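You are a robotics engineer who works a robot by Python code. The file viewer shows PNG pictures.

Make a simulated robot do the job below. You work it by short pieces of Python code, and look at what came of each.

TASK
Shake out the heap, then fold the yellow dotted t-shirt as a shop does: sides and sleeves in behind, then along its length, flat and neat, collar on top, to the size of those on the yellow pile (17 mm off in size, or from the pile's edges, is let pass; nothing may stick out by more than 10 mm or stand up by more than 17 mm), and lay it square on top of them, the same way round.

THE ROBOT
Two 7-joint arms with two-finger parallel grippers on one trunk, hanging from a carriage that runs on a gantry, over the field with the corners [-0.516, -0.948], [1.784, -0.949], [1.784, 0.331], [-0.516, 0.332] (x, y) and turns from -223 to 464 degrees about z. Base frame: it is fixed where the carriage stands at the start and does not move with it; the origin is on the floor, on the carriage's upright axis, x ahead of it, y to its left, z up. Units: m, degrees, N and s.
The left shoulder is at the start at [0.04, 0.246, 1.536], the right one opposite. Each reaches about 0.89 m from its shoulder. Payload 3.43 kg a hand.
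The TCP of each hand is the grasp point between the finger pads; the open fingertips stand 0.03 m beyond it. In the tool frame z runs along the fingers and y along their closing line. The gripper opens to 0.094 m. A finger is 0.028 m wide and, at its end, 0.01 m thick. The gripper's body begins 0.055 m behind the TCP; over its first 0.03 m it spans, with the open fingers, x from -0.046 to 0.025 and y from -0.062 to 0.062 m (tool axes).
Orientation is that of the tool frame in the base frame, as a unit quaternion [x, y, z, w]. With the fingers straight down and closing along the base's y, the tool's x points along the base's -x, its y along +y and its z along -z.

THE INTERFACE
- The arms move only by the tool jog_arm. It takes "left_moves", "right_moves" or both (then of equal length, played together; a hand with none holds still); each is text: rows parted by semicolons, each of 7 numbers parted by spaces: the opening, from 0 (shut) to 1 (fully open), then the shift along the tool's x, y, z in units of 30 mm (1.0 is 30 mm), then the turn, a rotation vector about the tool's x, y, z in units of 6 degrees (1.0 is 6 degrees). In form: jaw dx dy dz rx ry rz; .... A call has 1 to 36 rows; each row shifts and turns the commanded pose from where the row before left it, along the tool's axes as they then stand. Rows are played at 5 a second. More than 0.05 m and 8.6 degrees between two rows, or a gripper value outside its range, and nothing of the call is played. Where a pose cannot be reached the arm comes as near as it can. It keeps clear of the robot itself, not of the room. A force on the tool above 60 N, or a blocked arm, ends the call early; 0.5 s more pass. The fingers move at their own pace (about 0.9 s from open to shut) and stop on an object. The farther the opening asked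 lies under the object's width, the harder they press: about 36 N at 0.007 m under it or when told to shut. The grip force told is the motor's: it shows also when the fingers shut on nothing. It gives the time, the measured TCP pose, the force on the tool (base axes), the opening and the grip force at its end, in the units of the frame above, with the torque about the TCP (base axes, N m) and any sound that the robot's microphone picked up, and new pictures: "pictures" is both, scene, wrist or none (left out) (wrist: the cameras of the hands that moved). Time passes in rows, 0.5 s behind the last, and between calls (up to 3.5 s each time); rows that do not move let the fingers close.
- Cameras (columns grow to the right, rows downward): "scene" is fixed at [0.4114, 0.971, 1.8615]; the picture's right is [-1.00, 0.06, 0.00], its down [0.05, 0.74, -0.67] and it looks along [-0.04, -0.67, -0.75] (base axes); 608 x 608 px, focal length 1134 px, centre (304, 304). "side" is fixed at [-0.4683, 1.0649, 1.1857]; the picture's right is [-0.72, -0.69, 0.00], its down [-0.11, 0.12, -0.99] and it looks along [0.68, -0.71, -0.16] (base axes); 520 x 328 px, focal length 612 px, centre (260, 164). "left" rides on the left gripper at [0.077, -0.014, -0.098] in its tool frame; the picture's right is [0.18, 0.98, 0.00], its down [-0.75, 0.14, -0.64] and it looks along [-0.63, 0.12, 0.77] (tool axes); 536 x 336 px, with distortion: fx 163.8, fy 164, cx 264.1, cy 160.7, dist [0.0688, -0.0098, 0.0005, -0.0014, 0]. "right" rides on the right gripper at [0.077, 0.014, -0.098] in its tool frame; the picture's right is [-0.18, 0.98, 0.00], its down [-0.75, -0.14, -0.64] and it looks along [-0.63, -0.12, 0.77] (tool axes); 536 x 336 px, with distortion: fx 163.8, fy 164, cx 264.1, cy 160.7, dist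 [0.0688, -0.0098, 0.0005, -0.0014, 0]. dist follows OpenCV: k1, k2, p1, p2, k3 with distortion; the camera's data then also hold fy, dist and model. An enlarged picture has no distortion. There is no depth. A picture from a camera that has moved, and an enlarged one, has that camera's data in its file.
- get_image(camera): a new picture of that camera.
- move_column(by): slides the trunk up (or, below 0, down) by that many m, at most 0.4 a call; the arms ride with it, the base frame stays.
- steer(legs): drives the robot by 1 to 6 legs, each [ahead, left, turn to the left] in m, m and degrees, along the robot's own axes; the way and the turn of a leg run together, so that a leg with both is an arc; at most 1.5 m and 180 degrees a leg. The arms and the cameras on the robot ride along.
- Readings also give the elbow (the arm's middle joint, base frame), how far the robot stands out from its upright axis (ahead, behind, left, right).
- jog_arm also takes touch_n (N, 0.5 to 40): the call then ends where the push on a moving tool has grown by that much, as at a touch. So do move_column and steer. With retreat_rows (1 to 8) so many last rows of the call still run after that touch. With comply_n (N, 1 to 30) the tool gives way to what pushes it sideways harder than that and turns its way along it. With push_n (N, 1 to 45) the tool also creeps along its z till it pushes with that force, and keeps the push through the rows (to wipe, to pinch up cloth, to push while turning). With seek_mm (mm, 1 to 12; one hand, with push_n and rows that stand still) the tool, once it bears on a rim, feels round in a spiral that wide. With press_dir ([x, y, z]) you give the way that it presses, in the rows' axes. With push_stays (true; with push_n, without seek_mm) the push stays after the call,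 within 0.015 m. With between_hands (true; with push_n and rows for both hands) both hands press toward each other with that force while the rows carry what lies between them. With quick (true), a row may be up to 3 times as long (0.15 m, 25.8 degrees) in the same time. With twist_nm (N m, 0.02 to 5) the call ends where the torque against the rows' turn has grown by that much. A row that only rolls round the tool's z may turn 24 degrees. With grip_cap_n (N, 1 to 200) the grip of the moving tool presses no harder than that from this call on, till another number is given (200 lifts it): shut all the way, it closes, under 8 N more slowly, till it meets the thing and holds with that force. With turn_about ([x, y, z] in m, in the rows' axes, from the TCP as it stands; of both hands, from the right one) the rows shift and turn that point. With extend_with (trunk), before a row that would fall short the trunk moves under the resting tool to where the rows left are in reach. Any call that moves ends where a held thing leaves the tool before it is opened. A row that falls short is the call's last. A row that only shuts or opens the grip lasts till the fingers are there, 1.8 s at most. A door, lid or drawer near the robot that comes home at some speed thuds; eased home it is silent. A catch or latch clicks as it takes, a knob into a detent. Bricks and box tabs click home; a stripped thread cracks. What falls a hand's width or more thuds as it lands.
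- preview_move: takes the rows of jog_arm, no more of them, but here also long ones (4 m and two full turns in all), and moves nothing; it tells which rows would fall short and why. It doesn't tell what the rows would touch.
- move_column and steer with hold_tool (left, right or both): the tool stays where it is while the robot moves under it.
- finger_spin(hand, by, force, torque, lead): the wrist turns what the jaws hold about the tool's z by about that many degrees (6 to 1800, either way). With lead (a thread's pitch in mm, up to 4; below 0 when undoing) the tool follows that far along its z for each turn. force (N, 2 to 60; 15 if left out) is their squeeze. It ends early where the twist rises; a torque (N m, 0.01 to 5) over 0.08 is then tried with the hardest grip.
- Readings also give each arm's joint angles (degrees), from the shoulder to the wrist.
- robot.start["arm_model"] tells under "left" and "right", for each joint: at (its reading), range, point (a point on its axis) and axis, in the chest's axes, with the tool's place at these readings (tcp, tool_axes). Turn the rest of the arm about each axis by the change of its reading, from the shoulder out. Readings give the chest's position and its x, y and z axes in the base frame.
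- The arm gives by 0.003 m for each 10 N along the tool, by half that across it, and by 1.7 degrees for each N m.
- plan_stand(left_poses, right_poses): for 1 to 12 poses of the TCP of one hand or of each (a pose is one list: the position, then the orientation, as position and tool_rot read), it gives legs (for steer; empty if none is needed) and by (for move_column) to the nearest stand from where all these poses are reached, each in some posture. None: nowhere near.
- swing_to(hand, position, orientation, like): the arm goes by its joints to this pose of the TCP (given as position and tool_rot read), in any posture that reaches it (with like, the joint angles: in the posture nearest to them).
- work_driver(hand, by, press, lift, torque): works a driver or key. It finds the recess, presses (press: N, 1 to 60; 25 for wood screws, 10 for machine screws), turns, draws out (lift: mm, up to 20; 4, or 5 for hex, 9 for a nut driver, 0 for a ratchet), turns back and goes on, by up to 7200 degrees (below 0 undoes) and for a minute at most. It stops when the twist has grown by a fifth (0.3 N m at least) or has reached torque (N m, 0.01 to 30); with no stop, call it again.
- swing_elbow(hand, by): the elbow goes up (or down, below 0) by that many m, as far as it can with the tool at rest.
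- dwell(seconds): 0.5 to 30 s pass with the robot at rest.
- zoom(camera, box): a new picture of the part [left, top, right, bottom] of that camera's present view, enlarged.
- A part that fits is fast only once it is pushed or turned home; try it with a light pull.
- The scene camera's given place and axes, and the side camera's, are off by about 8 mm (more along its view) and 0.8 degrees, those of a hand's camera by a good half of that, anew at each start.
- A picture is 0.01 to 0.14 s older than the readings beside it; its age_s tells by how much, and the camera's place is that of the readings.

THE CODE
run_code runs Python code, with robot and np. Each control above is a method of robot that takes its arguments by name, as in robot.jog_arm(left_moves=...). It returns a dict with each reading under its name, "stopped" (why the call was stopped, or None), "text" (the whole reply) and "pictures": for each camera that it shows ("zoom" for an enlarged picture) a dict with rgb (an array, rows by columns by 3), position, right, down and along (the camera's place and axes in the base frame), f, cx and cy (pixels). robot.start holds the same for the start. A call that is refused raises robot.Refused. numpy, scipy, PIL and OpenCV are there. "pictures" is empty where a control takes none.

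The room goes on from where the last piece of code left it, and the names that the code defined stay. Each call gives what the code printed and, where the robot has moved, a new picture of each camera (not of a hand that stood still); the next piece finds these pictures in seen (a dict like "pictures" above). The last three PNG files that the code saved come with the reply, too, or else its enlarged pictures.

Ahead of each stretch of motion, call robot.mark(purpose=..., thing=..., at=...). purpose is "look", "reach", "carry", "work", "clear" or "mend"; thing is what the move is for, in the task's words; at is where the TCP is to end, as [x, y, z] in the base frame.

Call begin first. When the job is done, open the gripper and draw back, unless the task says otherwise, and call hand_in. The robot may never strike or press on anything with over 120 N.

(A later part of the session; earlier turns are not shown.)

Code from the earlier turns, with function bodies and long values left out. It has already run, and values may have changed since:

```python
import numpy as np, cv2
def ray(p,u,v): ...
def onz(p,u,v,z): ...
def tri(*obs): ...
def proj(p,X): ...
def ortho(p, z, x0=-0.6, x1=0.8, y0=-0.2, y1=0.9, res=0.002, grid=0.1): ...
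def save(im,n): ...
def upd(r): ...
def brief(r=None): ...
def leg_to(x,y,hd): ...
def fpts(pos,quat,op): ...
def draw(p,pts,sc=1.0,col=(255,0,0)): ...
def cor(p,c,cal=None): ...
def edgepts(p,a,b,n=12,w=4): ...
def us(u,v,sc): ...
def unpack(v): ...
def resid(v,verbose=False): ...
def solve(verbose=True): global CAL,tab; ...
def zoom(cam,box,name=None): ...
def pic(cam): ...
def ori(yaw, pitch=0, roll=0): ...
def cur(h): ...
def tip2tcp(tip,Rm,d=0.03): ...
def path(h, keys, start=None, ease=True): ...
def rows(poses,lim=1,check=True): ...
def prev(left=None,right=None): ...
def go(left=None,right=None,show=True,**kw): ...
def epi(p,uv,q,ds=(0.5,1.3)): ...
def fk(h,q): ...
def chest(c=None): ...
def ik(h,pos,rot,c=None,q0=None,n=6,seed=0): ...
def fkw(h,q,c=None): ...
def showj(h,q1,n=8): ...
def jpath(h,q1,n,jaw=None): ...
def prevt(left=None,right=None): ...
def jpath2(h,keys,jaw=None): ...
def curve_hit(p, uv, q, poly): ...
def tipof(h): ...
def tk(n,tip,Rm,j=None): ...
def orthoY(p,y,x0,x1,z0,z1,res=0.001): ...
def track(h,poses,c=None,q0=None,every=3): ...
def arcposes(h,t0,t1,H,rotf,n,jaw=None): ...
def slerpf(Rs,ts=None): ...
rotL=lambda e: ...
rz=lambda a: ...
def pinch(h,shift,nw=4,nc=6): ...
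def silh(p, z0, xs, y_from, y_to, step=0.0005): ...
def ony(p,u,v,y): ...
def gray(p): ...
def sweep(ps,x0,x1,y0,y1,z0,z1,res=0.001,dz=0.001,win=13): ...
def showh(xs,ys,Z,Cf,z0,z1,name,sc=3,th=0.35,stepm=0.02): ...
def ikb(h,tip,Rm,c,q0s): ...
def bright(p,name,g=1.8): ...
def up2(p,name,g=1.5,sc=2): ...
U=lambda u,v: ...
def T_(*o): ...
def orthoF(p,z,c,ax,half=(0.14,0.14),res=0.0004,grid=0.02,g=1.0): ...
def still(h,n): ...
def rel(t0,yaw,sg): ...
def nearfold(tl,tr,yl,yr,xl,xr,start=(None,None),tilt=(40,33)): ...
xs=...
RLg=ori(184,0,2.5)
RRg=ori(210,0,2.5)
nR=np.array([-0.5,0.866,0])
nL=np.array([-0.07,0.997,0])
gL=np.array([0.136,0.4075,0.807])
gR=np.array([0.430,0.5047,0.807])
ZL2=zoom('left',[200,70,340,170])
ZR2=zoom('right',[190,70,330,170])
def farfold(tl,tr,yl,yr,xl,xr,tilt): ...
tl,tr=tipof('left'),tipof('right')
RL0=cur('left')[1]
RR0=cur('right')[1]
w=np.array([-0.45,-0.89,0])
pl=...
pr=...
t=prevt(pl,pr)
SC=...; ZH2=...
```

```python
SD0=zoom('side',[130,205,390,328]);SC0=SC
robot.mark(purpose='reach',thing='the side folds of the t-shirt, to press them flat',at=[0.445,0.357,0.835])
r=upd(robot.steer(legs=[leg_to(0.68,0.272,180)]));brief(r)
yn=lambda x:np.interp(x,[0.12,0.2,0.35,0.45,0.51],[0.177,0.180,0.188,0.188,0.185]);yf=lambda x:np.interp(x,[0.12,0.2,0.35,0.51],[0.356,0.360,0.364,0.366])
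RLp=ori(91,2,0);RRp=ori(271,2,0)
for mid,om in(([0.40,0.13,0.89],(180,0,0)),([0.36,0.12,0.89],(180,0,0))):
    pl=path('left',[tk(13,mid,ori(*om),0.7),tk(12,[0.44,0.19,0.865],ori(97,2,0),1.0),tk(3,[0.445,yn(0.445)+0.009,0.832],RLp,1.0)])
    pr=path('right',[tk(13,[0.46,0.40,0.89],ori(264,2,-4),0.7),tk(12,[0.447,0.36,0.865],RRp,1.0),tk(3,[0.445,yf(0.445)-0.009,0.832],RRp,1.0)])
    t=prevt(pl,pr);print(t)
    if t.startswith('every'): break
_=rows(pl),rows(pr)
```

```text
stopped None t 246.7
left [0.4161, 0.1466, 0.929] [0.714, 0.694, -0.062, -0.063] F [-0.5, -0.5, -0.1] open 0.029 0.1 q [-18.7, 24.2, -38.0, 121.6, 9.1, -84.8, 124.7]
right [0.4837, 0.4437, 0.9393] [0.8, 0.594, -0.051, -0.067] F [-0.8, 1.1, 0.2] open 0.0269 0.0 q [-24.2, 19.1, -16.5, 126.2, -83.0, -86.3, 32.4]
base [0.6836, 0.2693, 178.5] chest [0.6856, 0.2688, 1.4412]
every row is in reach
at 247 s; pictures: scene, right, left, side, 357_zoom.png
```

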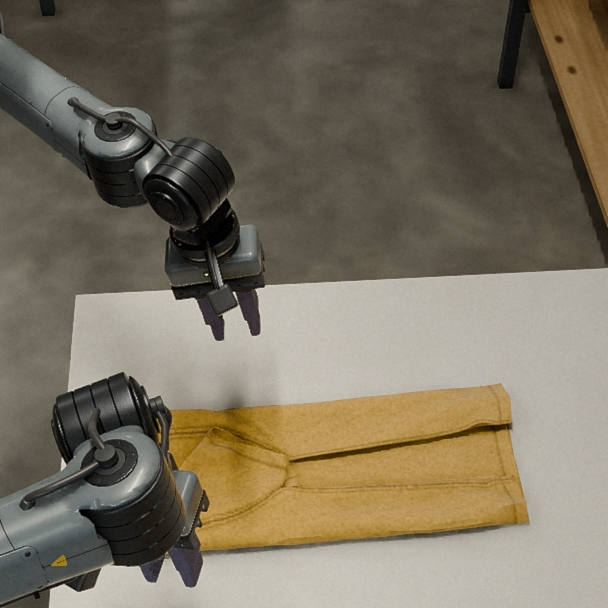

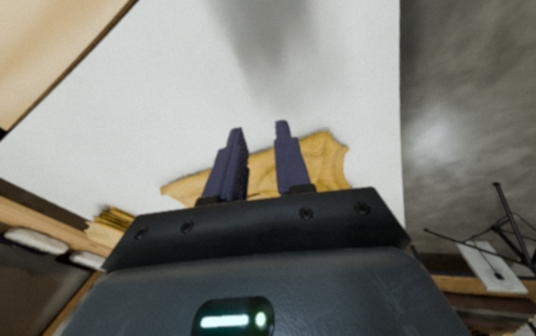

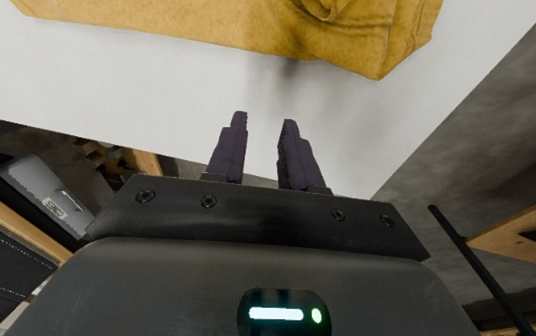

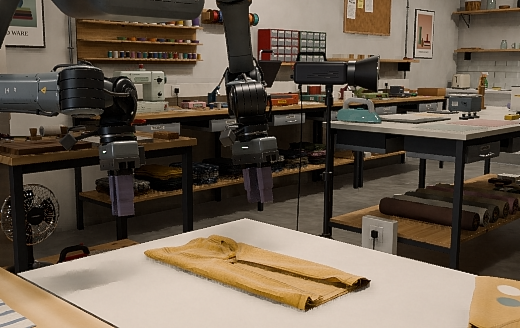

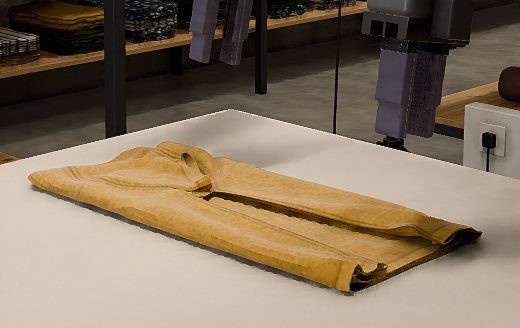

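```python
def presskeys(x,yfun,Rm,sg,zp=0.8035): return [tk(3,[x,yfun(x)+sg*0.009,zp],Rm),tk(1,[x,yfun(x)+sg*0.009,zp],Rm),tk(2,[x,yfun(x)+sg*0.009,0.832],Rm)]
r=go(pl,pr,show=False)
robot.mark(purpose='work',thing='press the side folds of the t-shirt flat',at=[0.445,0.356,0.834])
pl=path('left',presskeys(0.445,yn,RLp,1)+[tk(3,[0.395,yn(0.395)+0.009,0.84],RLp)]);pr=path('right',presskeys(0.445,yf,RRp,-1)+[tk(3,[0.395,yf(0.395)-0.009,0.84],RRp)])
r=go(pl,pr)
SD1=zoom('side',[130,205,390,328]);save(np.vstack([cv2.resize(q['rgb'][100:310],None,fx=2,fy=2,interpolation=cv2.INTER_CUBIC) for q in(SD0,SD1)]),'a.png')
ZL=zoom('left',[60,30,460,190]);up2(ZL,'b.png',1.0)
```

```text
stopped None t 254.9
left [0.3954, 0.1969, 0.87] [0.712, -0.702, -0.013, -0.013] F [1.0, 0.0, -0.7] open 0.092 0.0 q [-7.4, 6.3, -22.1, 97.9, -65.9, -84.6, 0.9]
right [0.3946, 0.3565, 0.8699] [0.701, 0.713, -0.012, 0.016] F [1.9, 1.6, 1.4] open 0.0941 0.0 q [-6.9, 5.1, -20.5, 96.8, -67.8, -85.0, -3.7]
base [0.6837, 0.2695, 178.5] chest [0.6858, 0.2691, 1.4411]
["left joints allow a turn about the tool's z of: [260.0, -310.0]", "right joints allow a turn about the tool's z of: [310.0, -260.0]", 'stops so far: 1']
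at 255 s; pictures: scene, right, left, side, a.png, b.png
```

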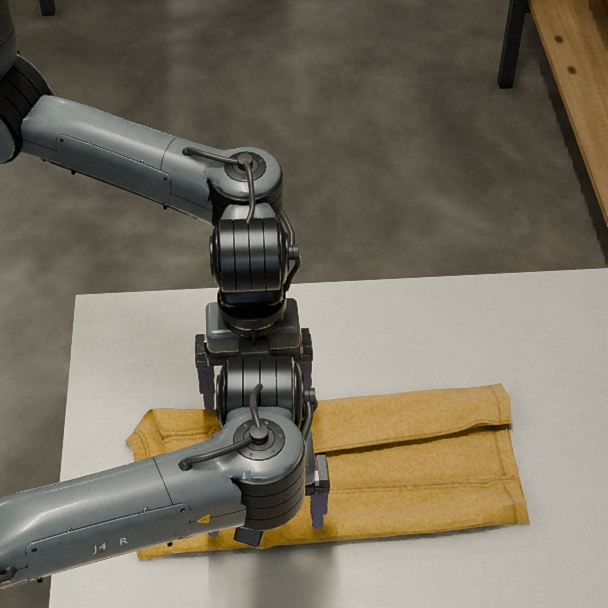

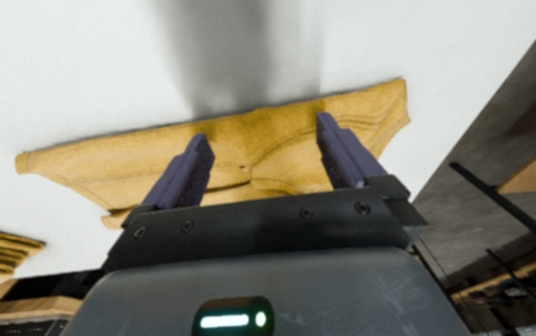

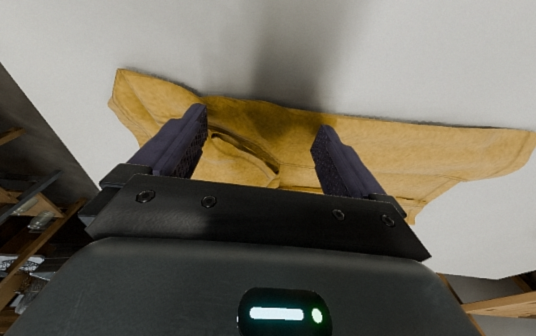

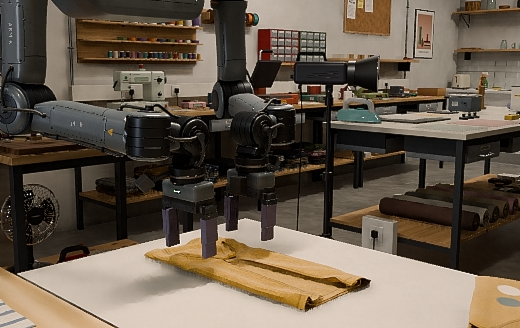

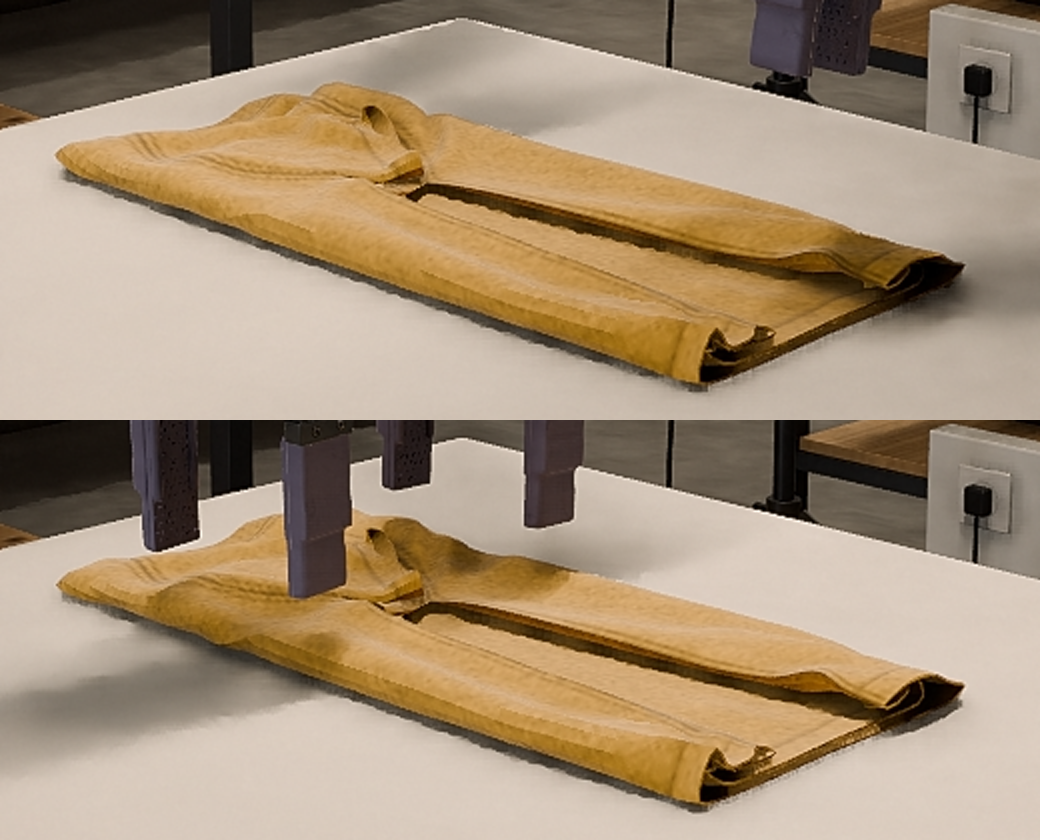

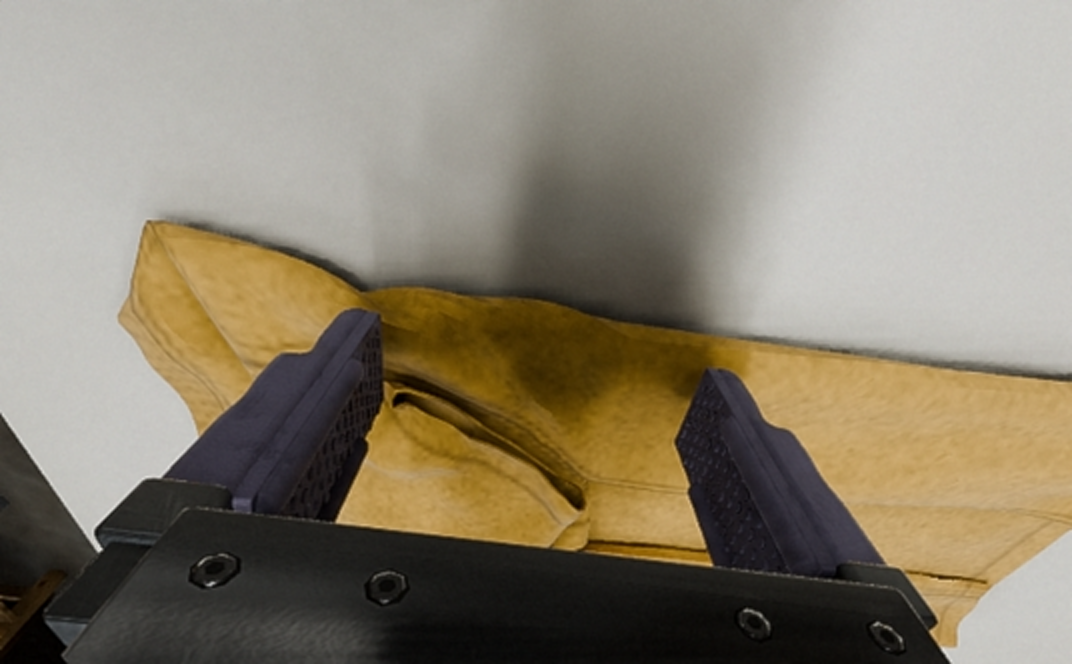

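```python
def seqp(yfun,Rm,sg):
    return presskeys(0.395,yfun,Rm,sg)+[tk(6,[0.238,yfun(0.238)+sg*0.009,0.832],Rm)]+presskeys(0.238,yfun,Rm,sg)+[tk(3,[0.188,yfun(0.188)+sg*0.009,0.83],Rm)]+presskeys(0.188,yfun,Rm,sg)+[tk(4,[0.13,yfun(0.13)+sg*0.016,0.85],Rm,0.45)]
pl=path('left',seqp(yn,RLp,1));pr=path('right',seqp(yf,RRp,-1))
t=prevt(pl,pr);print(t,len(pl));_=rows(pl),rows(pr)
if t.startswith('every'):
    robot.mark(purpose='work',thing='press the side folds of the t-shirt flat',at=[0.188,0.35,0.834])
    r=go(pl,pr)
    SD1=zoom('side',[130,205,390,328]);up2(SD1,'a.png',1.1)
    SC=zoom('scene',[80,300,580,608]);save(ortho(SC,0.809,0.05,0.62,0.1,0.47,0.0006,0.05),'b.png')
    ZL=zoom('left',[150,20,400,170]);ZR=zoom('right',[150,20,400,170])
    save(np.hstack([ortho(ZL,0.808,0.07,0.21,0.15,0.29,0.0003,0.02),ortho(ZR,0.808,0.07,0.21,0.25,0.39,0.0003,0.02)]),'c.png')
```

```text
every row is in reach 32
stopped None t 261.5
left [0.1304, 0.1913, 0.8796] [0.714, -0.7, -0.014, -0.013] F [-0.5, 0.0, -1.0] open 0.042 0.0 q [36.7, 0.4, -24.2, 43.0, -51.0, -68.5, -18.7]
right [0.1303, 0.3409, 0.8804] [0.701, 0.713, -0.012, 0.01] F [-0.3, 4.1, -0.4] open 0.0423 0.0 q [39.7, -3.1, -27.5, 37.6, -47.1, -67.1, -23.9]
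base [0.6837, 0.2695, 178.5] chest [0.6859, 0.2691, 1.4411]
["left joints allow a turn about the tool's z of: [240.0, -180.0]", "right joints allow a turn about the tool's z of: [170.0, -240.0]", 'stops so far: 1']
at 261 s; pictures: scene, right, left, side, a.png, b.png, c.png
```

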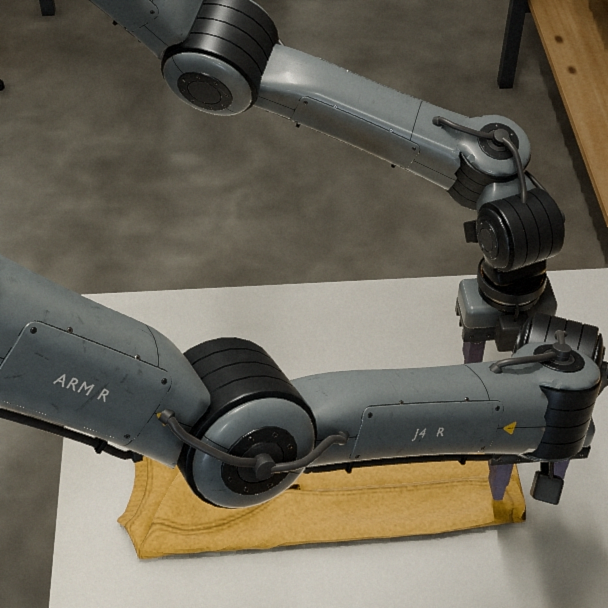

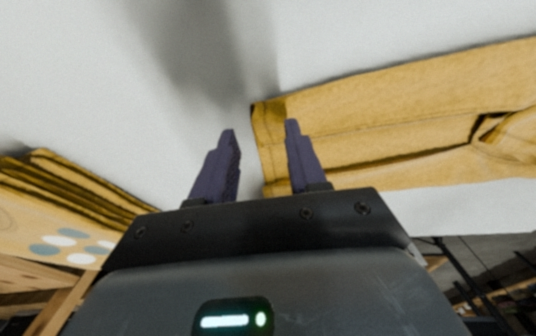

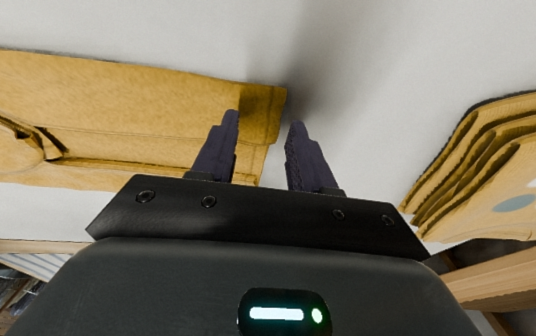

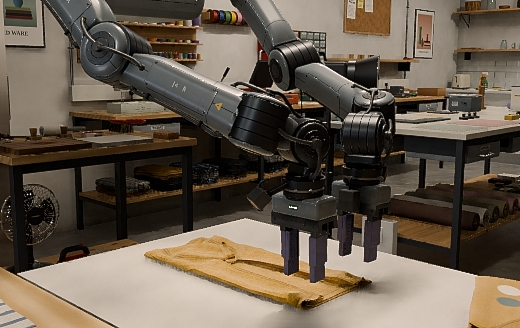

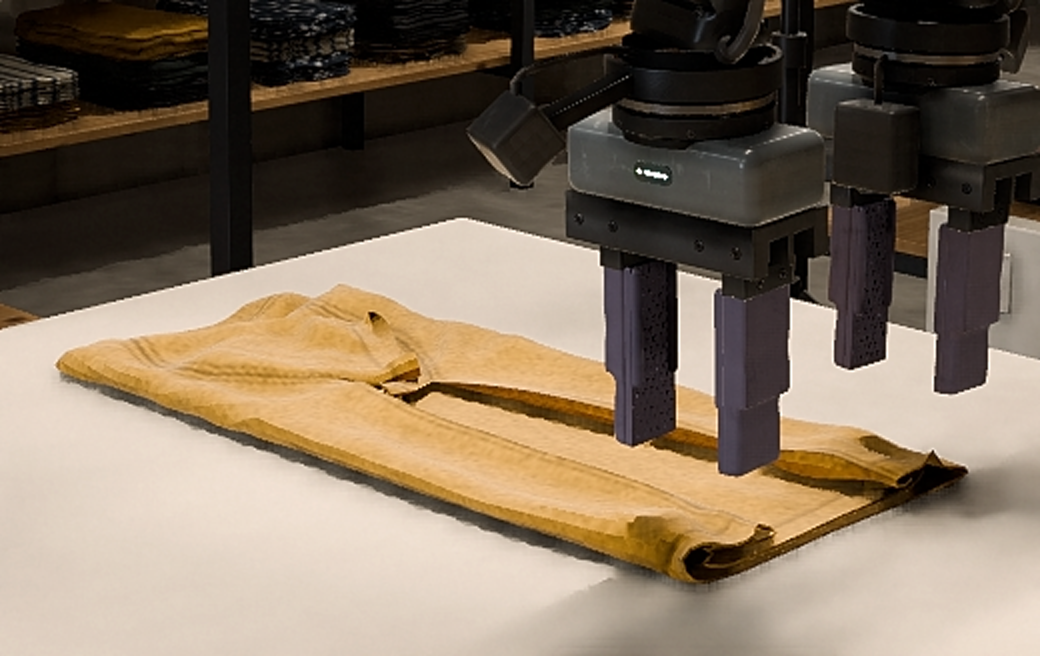

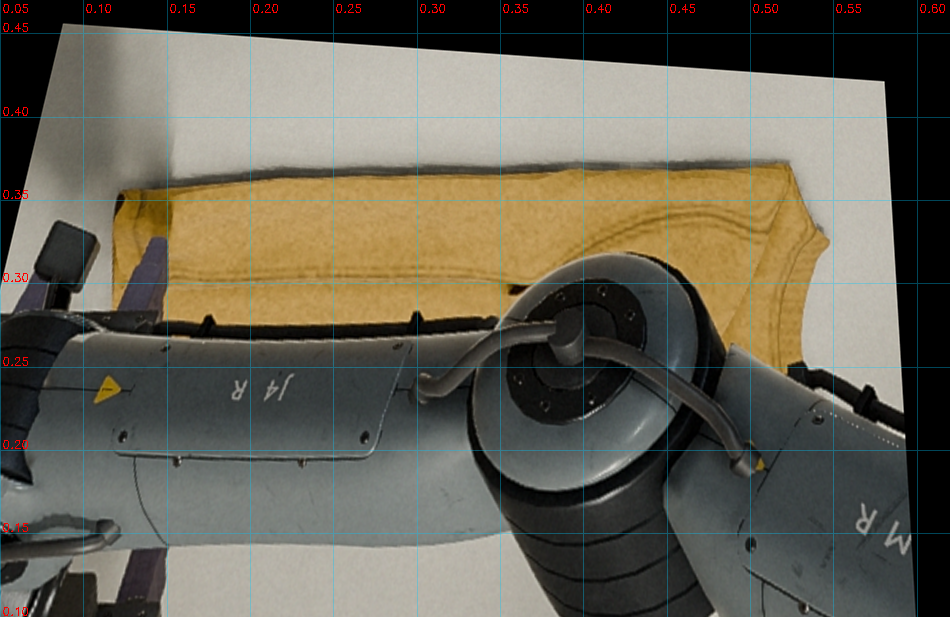

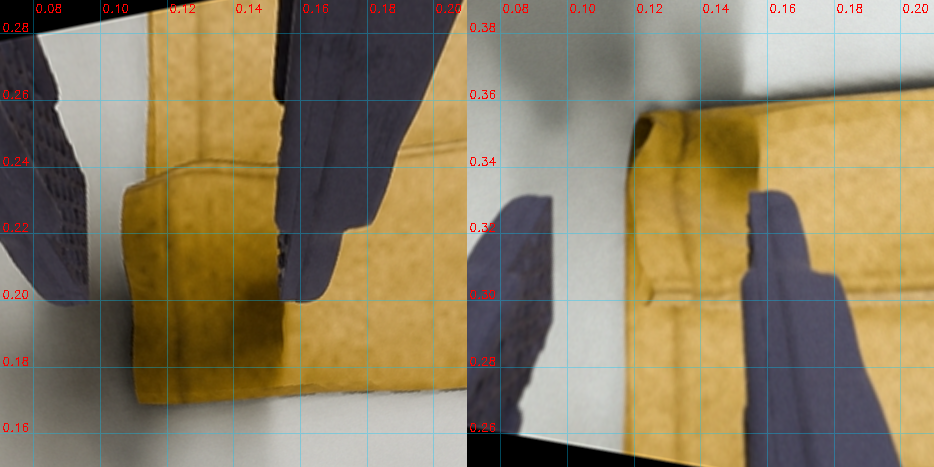

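```python
pS=pic('scene');pL=pic('left');pR=pic('right')
a=ortho(pS,0.812,0.05,0.62,0.10,0.44,0.0006,0.05)
save(a,'a.png')
save(np.vstack([cv2.resize(pL['rgb'],None,fx=2,fy=2,interpolation=cv2.INTER_CUBIC),cv2.resize(pR['rgb'],None,fx=2,fy=2,interpolation=cv2.INTER_CUBIC)]),'b.png')
save(cv2.resize(pic('side')['rgb'],None,fx=2,fy=2,interpolation=cv2.INTER_CUBIC),'c.png')
brief()
```

```text
stopped None t 261.5
left [0.1304, 0.1913, 0.8796] [0.714, -0.7, -0.014, -0.013] F [-0.5, 0.0, -1.0] open 0.042 0.0 q [36.7, 0.4, -24.2, 43.0, -51.0, -68.5, -18.7]
right [0.1303, 0.3409, 0.8804] [0.701, 0.713, -0.012, 0.01] F [-0.3, 4.1, -0.4] open 0.0423 0.0 q [39.7, -3.1, -27.5, 37.6, -47.1, -67.1, -23.9]
base [0.6837, 0.2695, 178.5] chest [0.6859, 0.2691, 1.4411]
at 261 s; pictures: a.png, b.png, c.png
```

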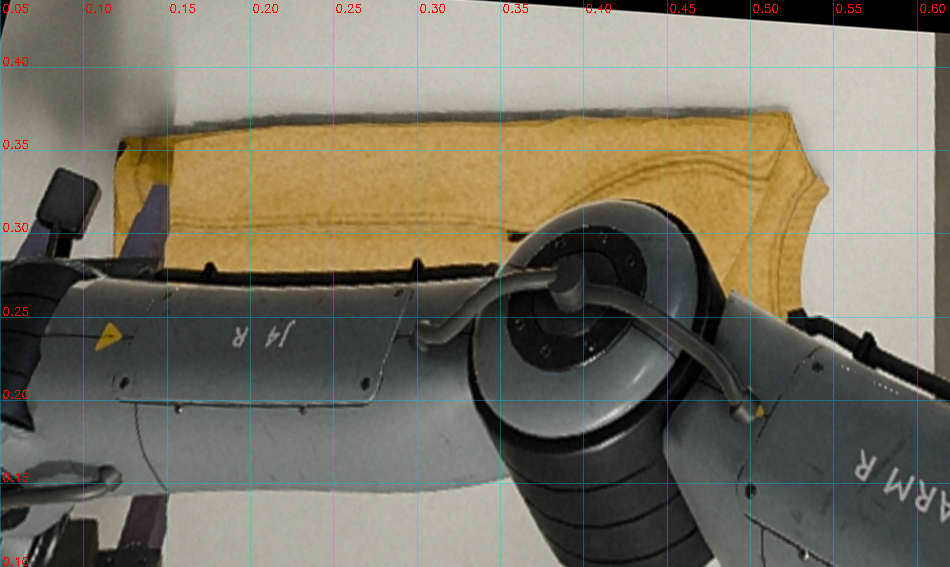

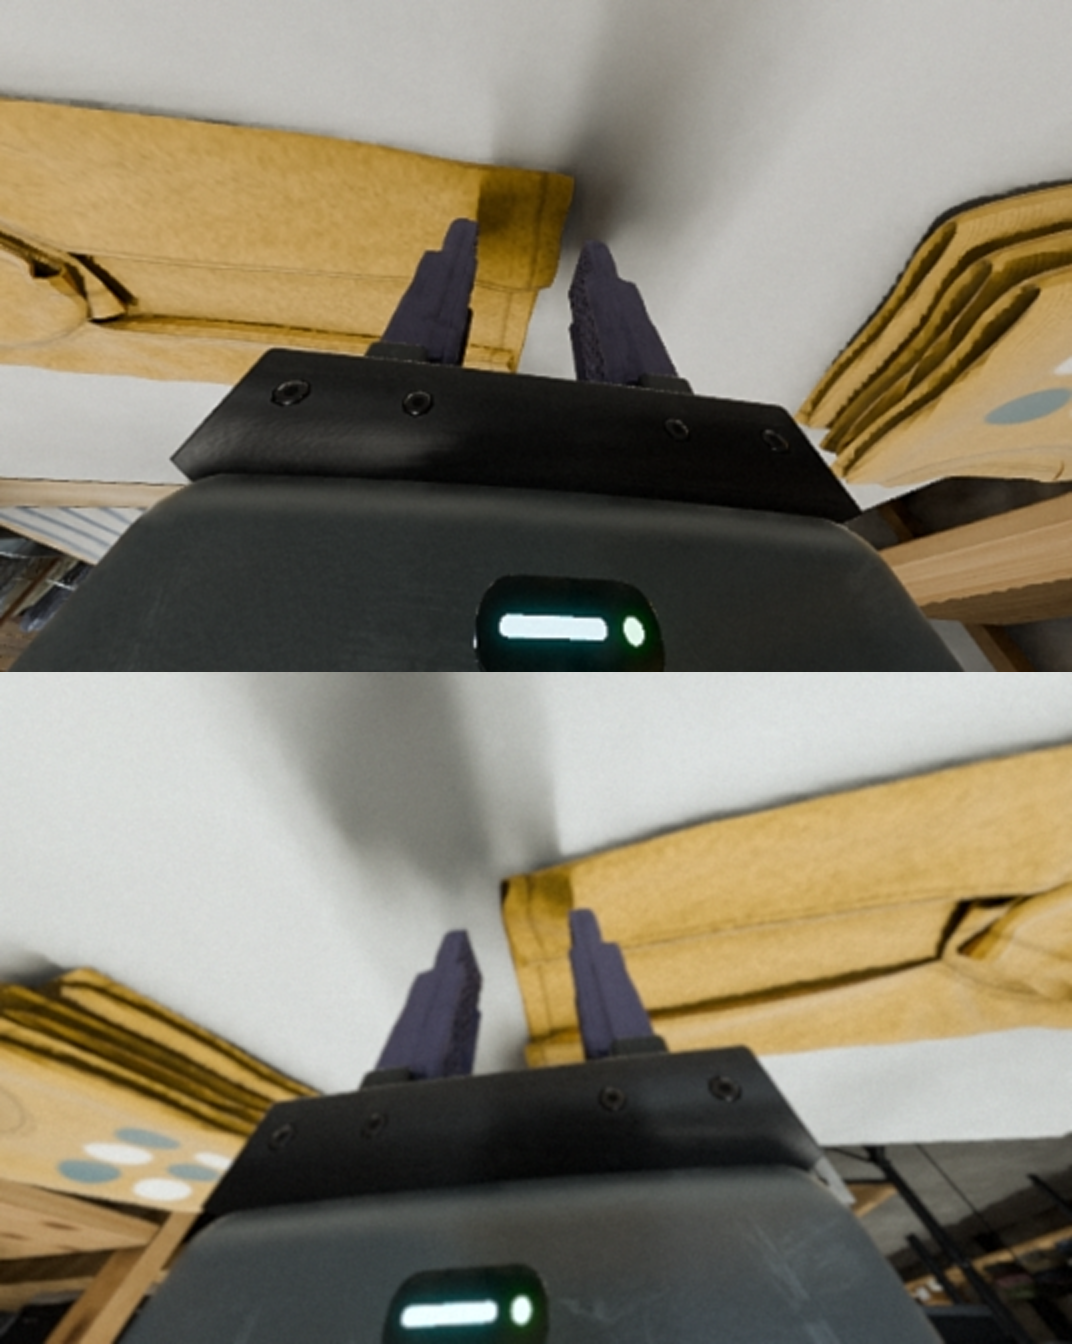

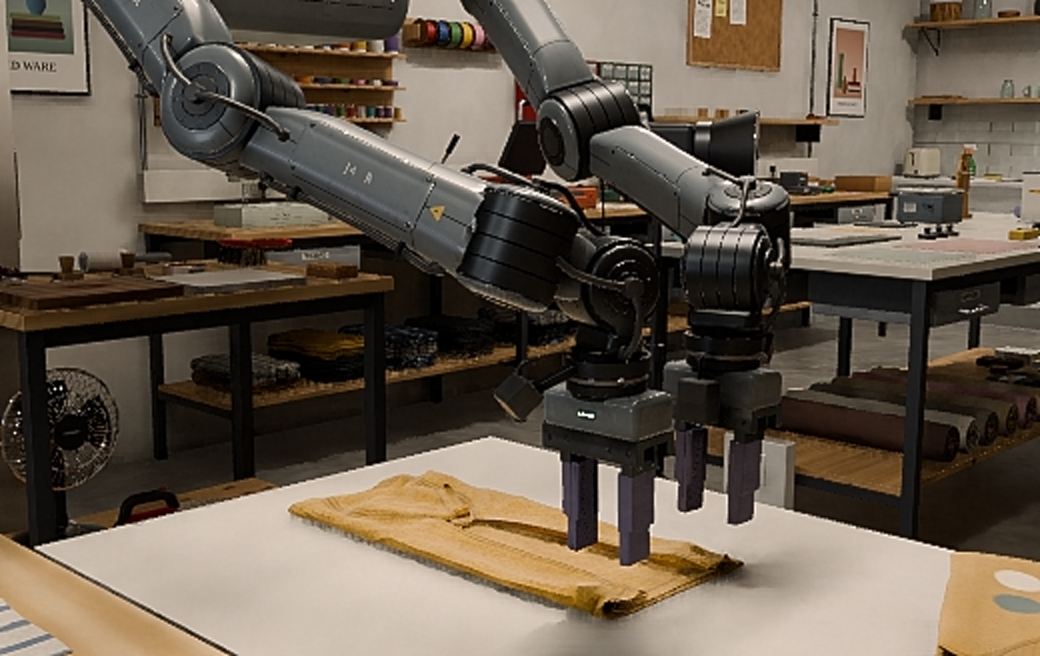

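```python
z1=zoom('side',[135,215,285,310],'a.png')
z2=zoom('left',[0,40,160,200],'b.png')
z3=zoom('right',[400,20,536,170],'c.png')
```

```text
at 261 s; pictures: a.png, b.png, c.png
```

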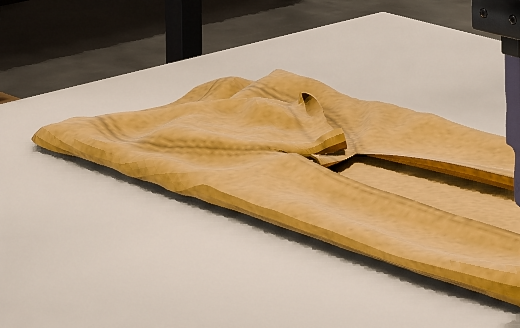

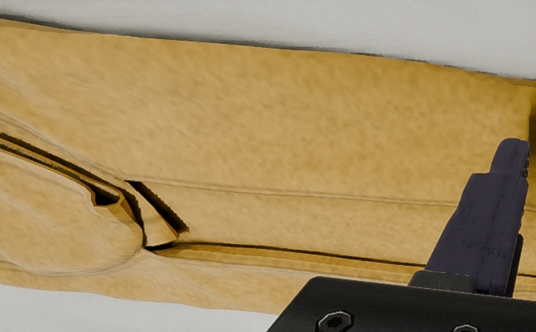

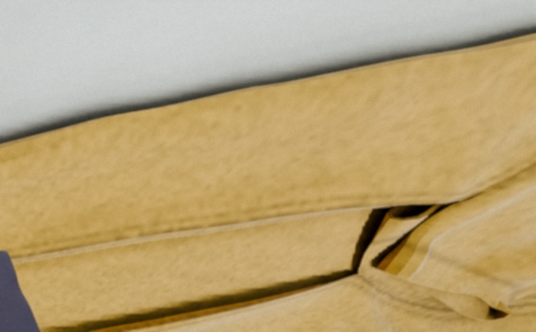

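```python
RL0=ori(91,2,-5);RR0=ori(271,2,5)
print(RL0.apply([0,0,1]),RR0.apply([0,0,1]))
Ld=path('left',[tk(5,[0.1165,0.187,0.808],RL0,0.40)])
Rd=path('right',[tk(5,[0.1235,0.341,0.808],RR0,0.40)])
print(prevt(Ld,Rd)[:300])
# fold path preview
def foldkeys(x0,y0,y1,yaw,sg,pts):
    ks=[]
    for n,dx,z,t in pts:
        f=dx/0.37
        ks.append(tk(n,[x0+dx,y0+(y1-y0)*f,z],ori(yaw,2,sg*t),0))
    return ks
pts=[(2,0.012,0.825,-8),(4,0.085,0.90,-8),(5,0.185,0.978,3),(5,0.275,0.915,18),(5,0.36,0.83,30)]
sL=(tip2tcp([0.133,0.187,0.803],RL0),RL0);sR=(tip2tcp([0.140,0.341,0.803],RR0),RR0)
Lf=path('left',foldkeys(0.133,0.187,0.200,91,1,pts),start=sL);Rf=path('right',foldkeys(0.140,0.341,0.353,271,-1,pts),start=sR)
print(prevt(Ld+Lf,Rd+Rf)[:600])
print(Lf[-1][1].apply([0,0,1]),Rf[-1][1].apply([0,0,1]))
```

```text
[ 0.08653571  0.03628248 -0.99558784] [ 0.08774923 -0.03324032 -0.99558784]
right hand would fall short: row 5 (row 5: the arm is stretched; short by 0.004 m and 0.0 degrees; the last pose is in reach with the trunk moved by -0.1 m; with extend_with the robot looks for a place from which the rows are in reach)
right hand would fall short: row 5 (row 5: the arm is stretched; short by 0.004 m and 0.0 degrees; another posture of the arm reaches the last pose; with extend_with the robot looks for a place from which the rows are in reach)
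[-0.50045133  0.02149304 -0.86549784] [-0.49939637 -0.03894545 -0.86549784]
at 261 s; pictures: scene, side
```

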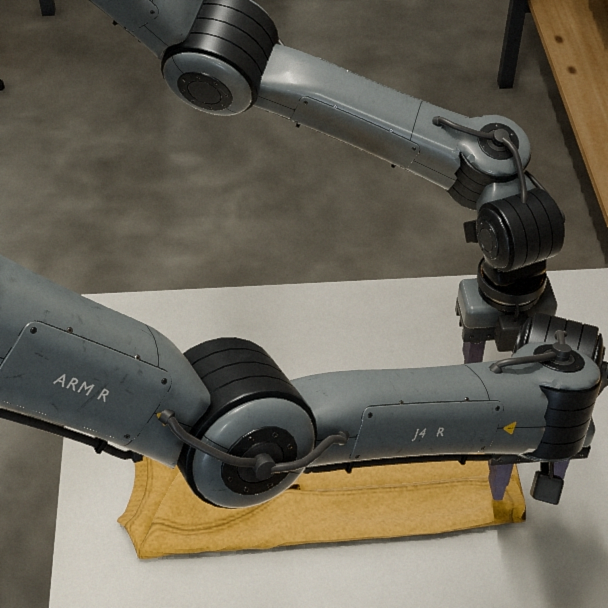

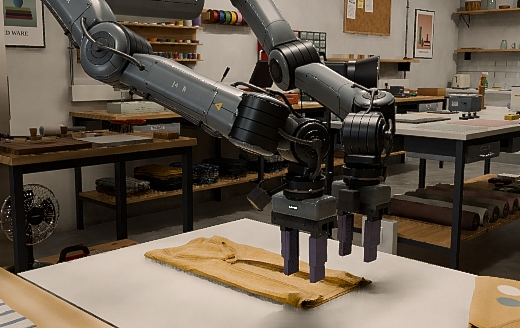

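```python
Ld=path('left',[tk(3,[0.1165,0.187,0.846],RL0,0.40)])
Rd=path('right',[tk(3,[0.1235,0.341,0.846],RR0,0.40)])
Lx=path('left',[tk(2,[0.1165,0.187,0.836],RL0,0.40)],start=Ld[-1][:2]);Rx=path('right',[tk(2,[0.1235,0.341,0.836],RR0,0.40)],start=Rd[-1][:2])
t=prevt(Ld+Lx,Rd+Rx);print(t[:300])
if t.startswith('every'):
    robot.mark(purpose='reach',thing='hem corners of the yellow dotted t-shirt',at=tip2tcp([0.1165,0.187,0.808],RL0).round(3).tolist())
    go(Ld,Rd)
    r=upd(robot.move_column(by=-0.036));brief(r)
    print(tipof('left'),tipof('right'))
    pL=pic('left');pR=pic('right')
    save(np.vstack([cv2.resize(pL['rgb'],None,fx=2,fy=2,interpolation=cv2.INTER_CUBIC),cv2.resize(pR['rgb'],None,fx=2,fy=2,interpolation=cv2.INTER_CUBIC)]),'b.png')
```

```text
every row is in reach
stopped None t 262.8
left [0.113, 0.1864, 0.8758] [0.71, -0.703, 0.019, -0.043] F [-1.0, 0.6, -0.7] open 0.0388 0.1 q [46.4, -3.6, -21.7, 22.9, -44.4, -65.9, -29.5]
right [0.1207, 0.3425, 0.876] [0.698, 0.715, 0.017, 0.044] F [-1.5, 1.0, 1.2] open 0.0392 0.1 q [48.3, -7.8, -23.3, 18.4, -40.0, -64.6, -35.3]
base [0.6837, 0.2695, 178.5] chest [0.6857, 0.2691, 1.4411]
["left joints allow a turn about the tool's z of: [150.0, -300.0]", "right joints allow a turn about the tool's z of: [290.0, -140.0]", 'stops so far: 1']
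stopped None t 263.9
left [0.1135, 0.1863, 0.8403] [0.71, -0.703, 0.019, -0.043] F [-0.2, 0.4, 0.7] open 0.0388 0.1 q [46.6, -3.6, -22.2, 22.7, -45.0, -65.5, -28.8]
right [0.1205, 0.3421, 0.8404] [0.698, 0.715, 0.017, 0.044] F [-1.8, 0.4, 1.0] open 0.0392 0.0 q [48.3, -7.9, -23.3, 18.3, -39.9, -64.6, -35.4]
base [0.6837, 0.2695, 178.5] chest [0.6857, 0.2691, 1.4054]
[0.11612178 0.18732985 0.81043253] [0.12309786 0.34098731 0.81053341]
at 264 s; pictures: scene, right, left, side, b.png
```

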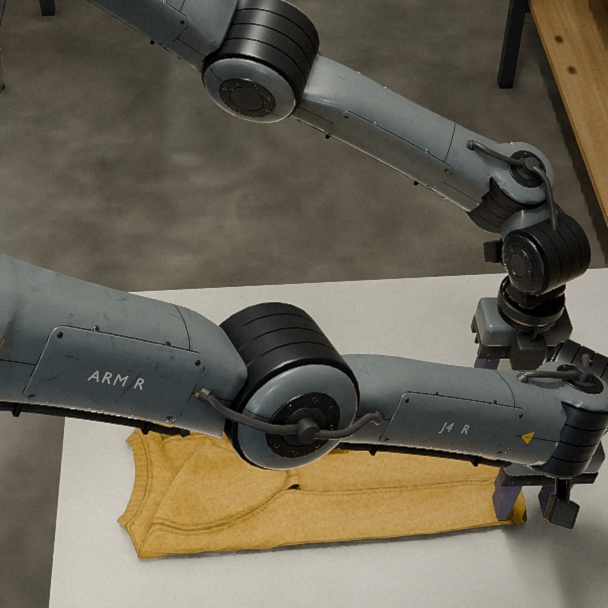

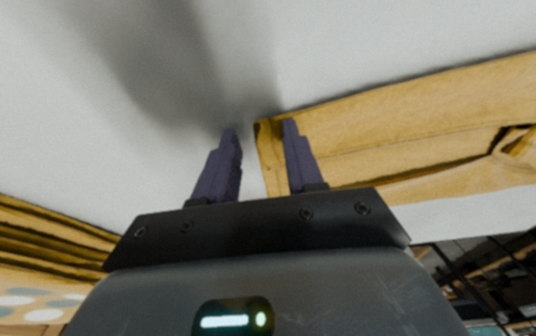

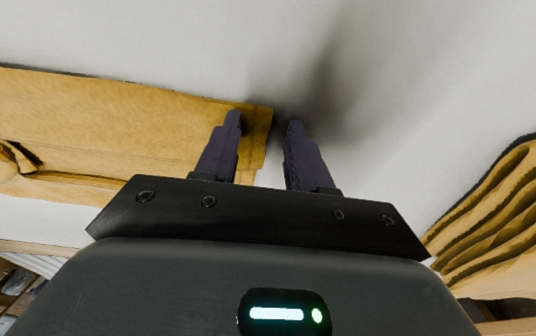

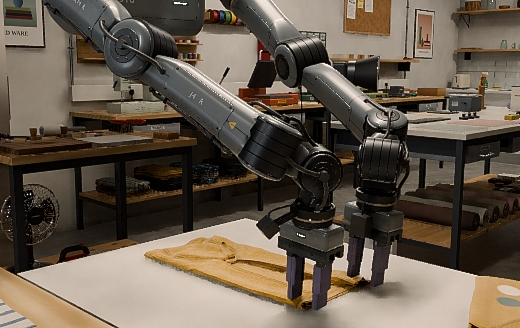

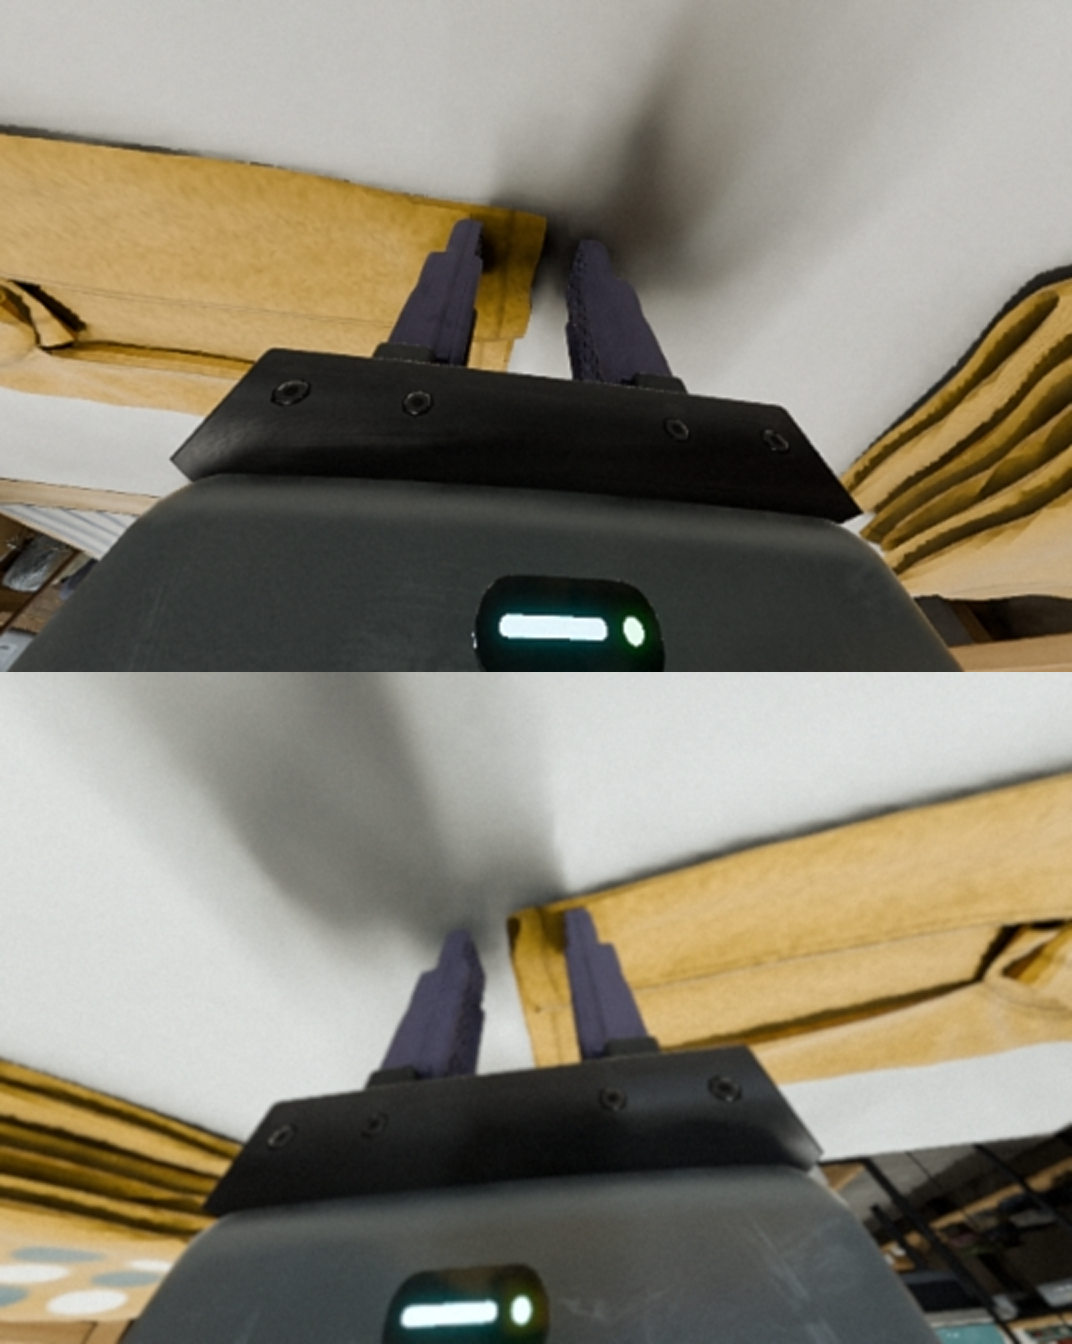

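```python
robot.mark(purpose='work',thing='pinch the hem corners of the t-shirt',at=[0.131,0.186,0.833])
r=go(pinch('left',[0.0175,0,0],nw=5,nc=6),pinch('right',[0.0175,0,0],nw=5,nc=6),push_n=6)
print(tipof('left'),tipof('right'))
z1=zoom('left',[200,70,330,170],'a.png');z2=zoom('right',[200,70,330,170],'b.png')
```

```text
stopped None t 267.4
left [0.1291, 0.1876, 0.8338] [0.711, -0.702, 0.016, -0.043] F [-2.8, -0.5, 4.4] open 0.0042 11.9 q [42.2, -1.9, -23.1, 30.0, -49.6, -66.5, -23.1]
right [0.1366, 0.3413, 0.8327] [0.698, 0.715, 0.017, 0.046] F [-1.1, 2.5, 7.6] open 0.0042 8.4 q [44.4, -6.1, -25.1, 24.9, -45.3, -65.5, -29.0]
base [0.6837, 0.2695, 178.5] chest [0.685, 0.2692, 1.4055]
["left joints allow a turn about the tool's z of: [160.0, -220.0]", "right joints allow a turn about the tool's z of: [190.0, -150.0]", 'stops so far: 1']
[0.13159265 0.18875996 0.80392625] [0.13928312 0.34010382 0.80284418]
at 267 s; pictures: scene, right, left, side, a.png, b.png
```

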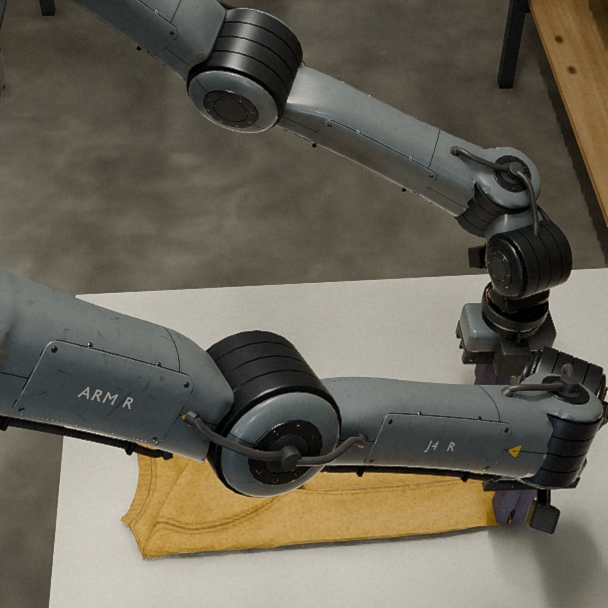

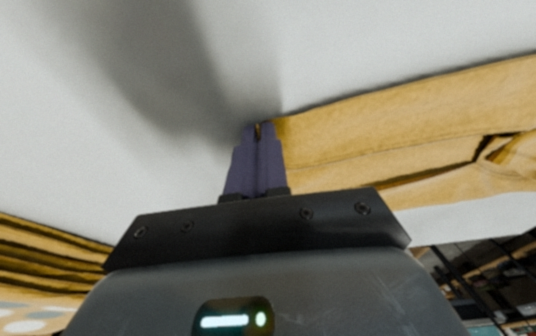

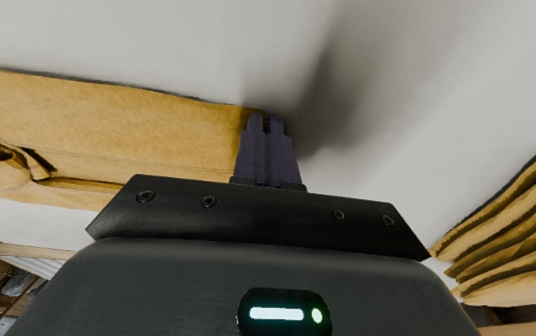

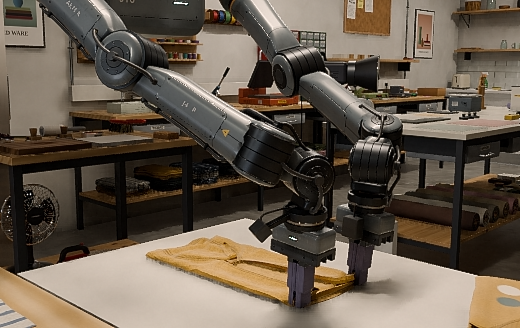

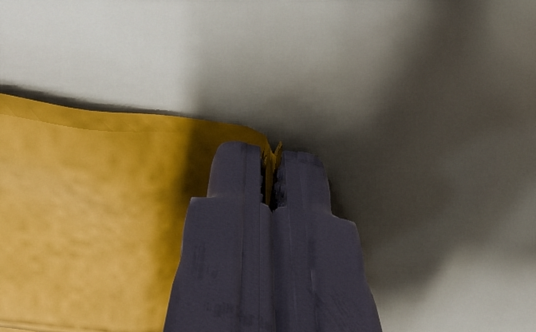

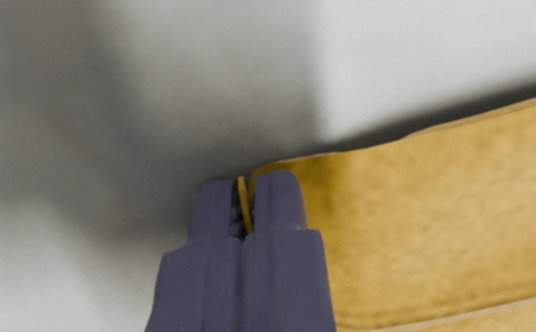

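```python
pS=pic('scene')
save(ortho(pS,0.808,0.42,0.60,0.25,0.42,0.0003,0.02),'a.png')
tl=tipof('left');tr=tipof('right')
def fk2(h,x0,y0,y1,yaw,sg,pts):
    return [tk(n,[x0+dx,y0+(y1-y0)*min(1,dx/0.36),z],ori(yaw,2,sg*t),0) for n,dx,z,t in pts]
pts1=[(2,0.012,0.825,-6),(4,0.085,0.898,-6),(5,0.180,0.975,4),(4,0.245,0.935,15)]
Lf=path('left',fk2('left',tl[0],tl[1],0.202,91,1,pts1));Rf=path('right',fk2('right',tr[0],tr[1],0.352,271,-1,pts1))
pts2=[(6,0.36,0.83,30)]
Lg=path('left',fk2('left',tl[0],tl[1],0.202,91,1,pts2),start=Lf[-1][:2]);Rg=path('right',fk2('right',tr[0],tr[1],0.352,271,-1,pts2),start=Rf[-1][:2])
t=prevt(Lf+Lg[1:],Rf+Rg[1:]);print(t[:400])
for h,G in(('left',Lg),('right',Rg)): print(ik(h,G[-1][0],G[-1][1]))
```

```text
every row is in reach
{'q': array([  41.,   20., -119.,  113.,  -55.,  -90.,   85.]), 'ep': 0.0, 'er': 0.0, 'margin': 25.2, 'elbow': array([ 0.43, -0.06,  1.15])}
{'q': array([  47.,   17., -126.,  114.,  -58.,  -87.,   91.]), 'ep': 0.0, 'er': 0.0, 'margin': 20.5, 'elbow': array([0.42, 0.6 , 1.17])}
at 267 s; pictures: scene, side, a.png
```

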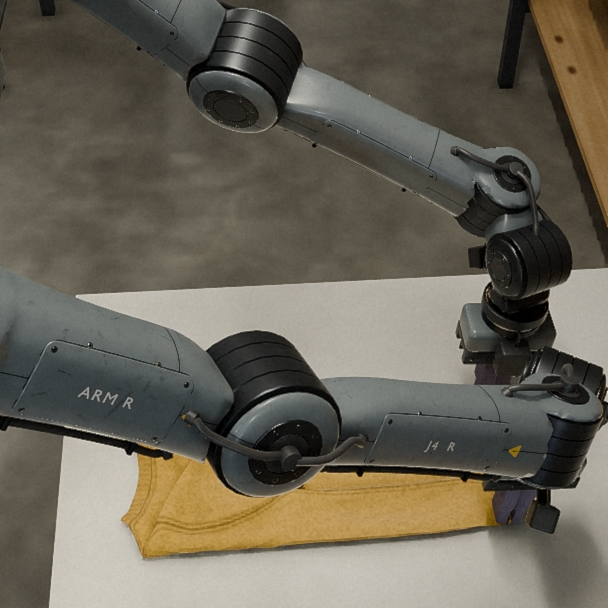

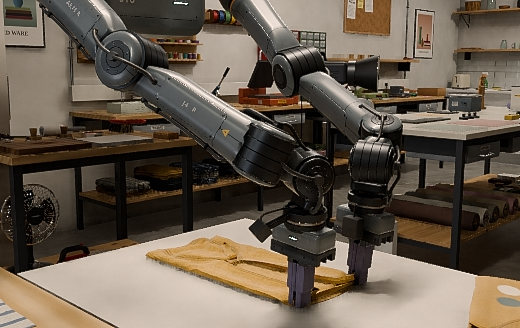

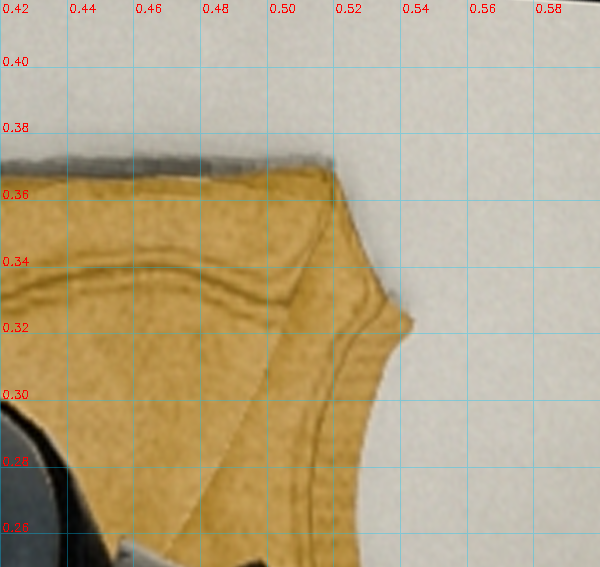

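```python
robot.mark(purpose='work',thing='fold the t-shirt along its length, hem to collar',at=[0.512,0.202,0.856])
r=go(Lf,Rf)
print(tipof('left'),tipof('right'))
z1=zoom('side',[130,160,330,310],'a.png')
pL=pic('left');pR=pic('right')
save(np.vstack([cv2.resize(pL['rgb'],None,fx=2,fy=2,interpolation=cv2.INTER_CUBIC),cv2.resize(pR['rgb'],None,fx=2,fy=2,interpolation=cv2.INTER_CUBIC)]),'b.png')
pS=pic('scene')
save(ortho(pS,0.808,0.2,0.62,0.12,0.42,0.0005,0.02),'c.png')
```

```text
stopped None t 272.8
left [0.3867, 0.1977, 0.9615] [0.708, -0.694, -0.099, 0.083] F [-0.5, 0.6, 0.7] open 0.0038 11.4 q [-9.1, 20.8, -41.1, 126.4, -10.0, -94.6, -32.1]
right [0.3948, 0.349, 0.9612] [0.698, 0.704, -0.104, -0.081] F [-2.2, 2.0, 0.0] open 0.0042 8.3 q [-11.4, 18.6, -38.0, 126.5, -17.4, -93.5, -32.8]
base [0.6837, 0.2696, 178.5] chest [0.6857, 0.2692, 1.4053]
["left joints allow a turn about the tool's z of: [170.0, -240.0]", "right joints allow a turn about the tool's z of: [250.0, -170.0]", 'stops so far: 1']
[0.37903522 0.19829676 0.93250181] [0.38702457 0.34799952 0.93224241]
at 273 s; pictures: scene, right, left, side, a.png, b.png, c.png
```

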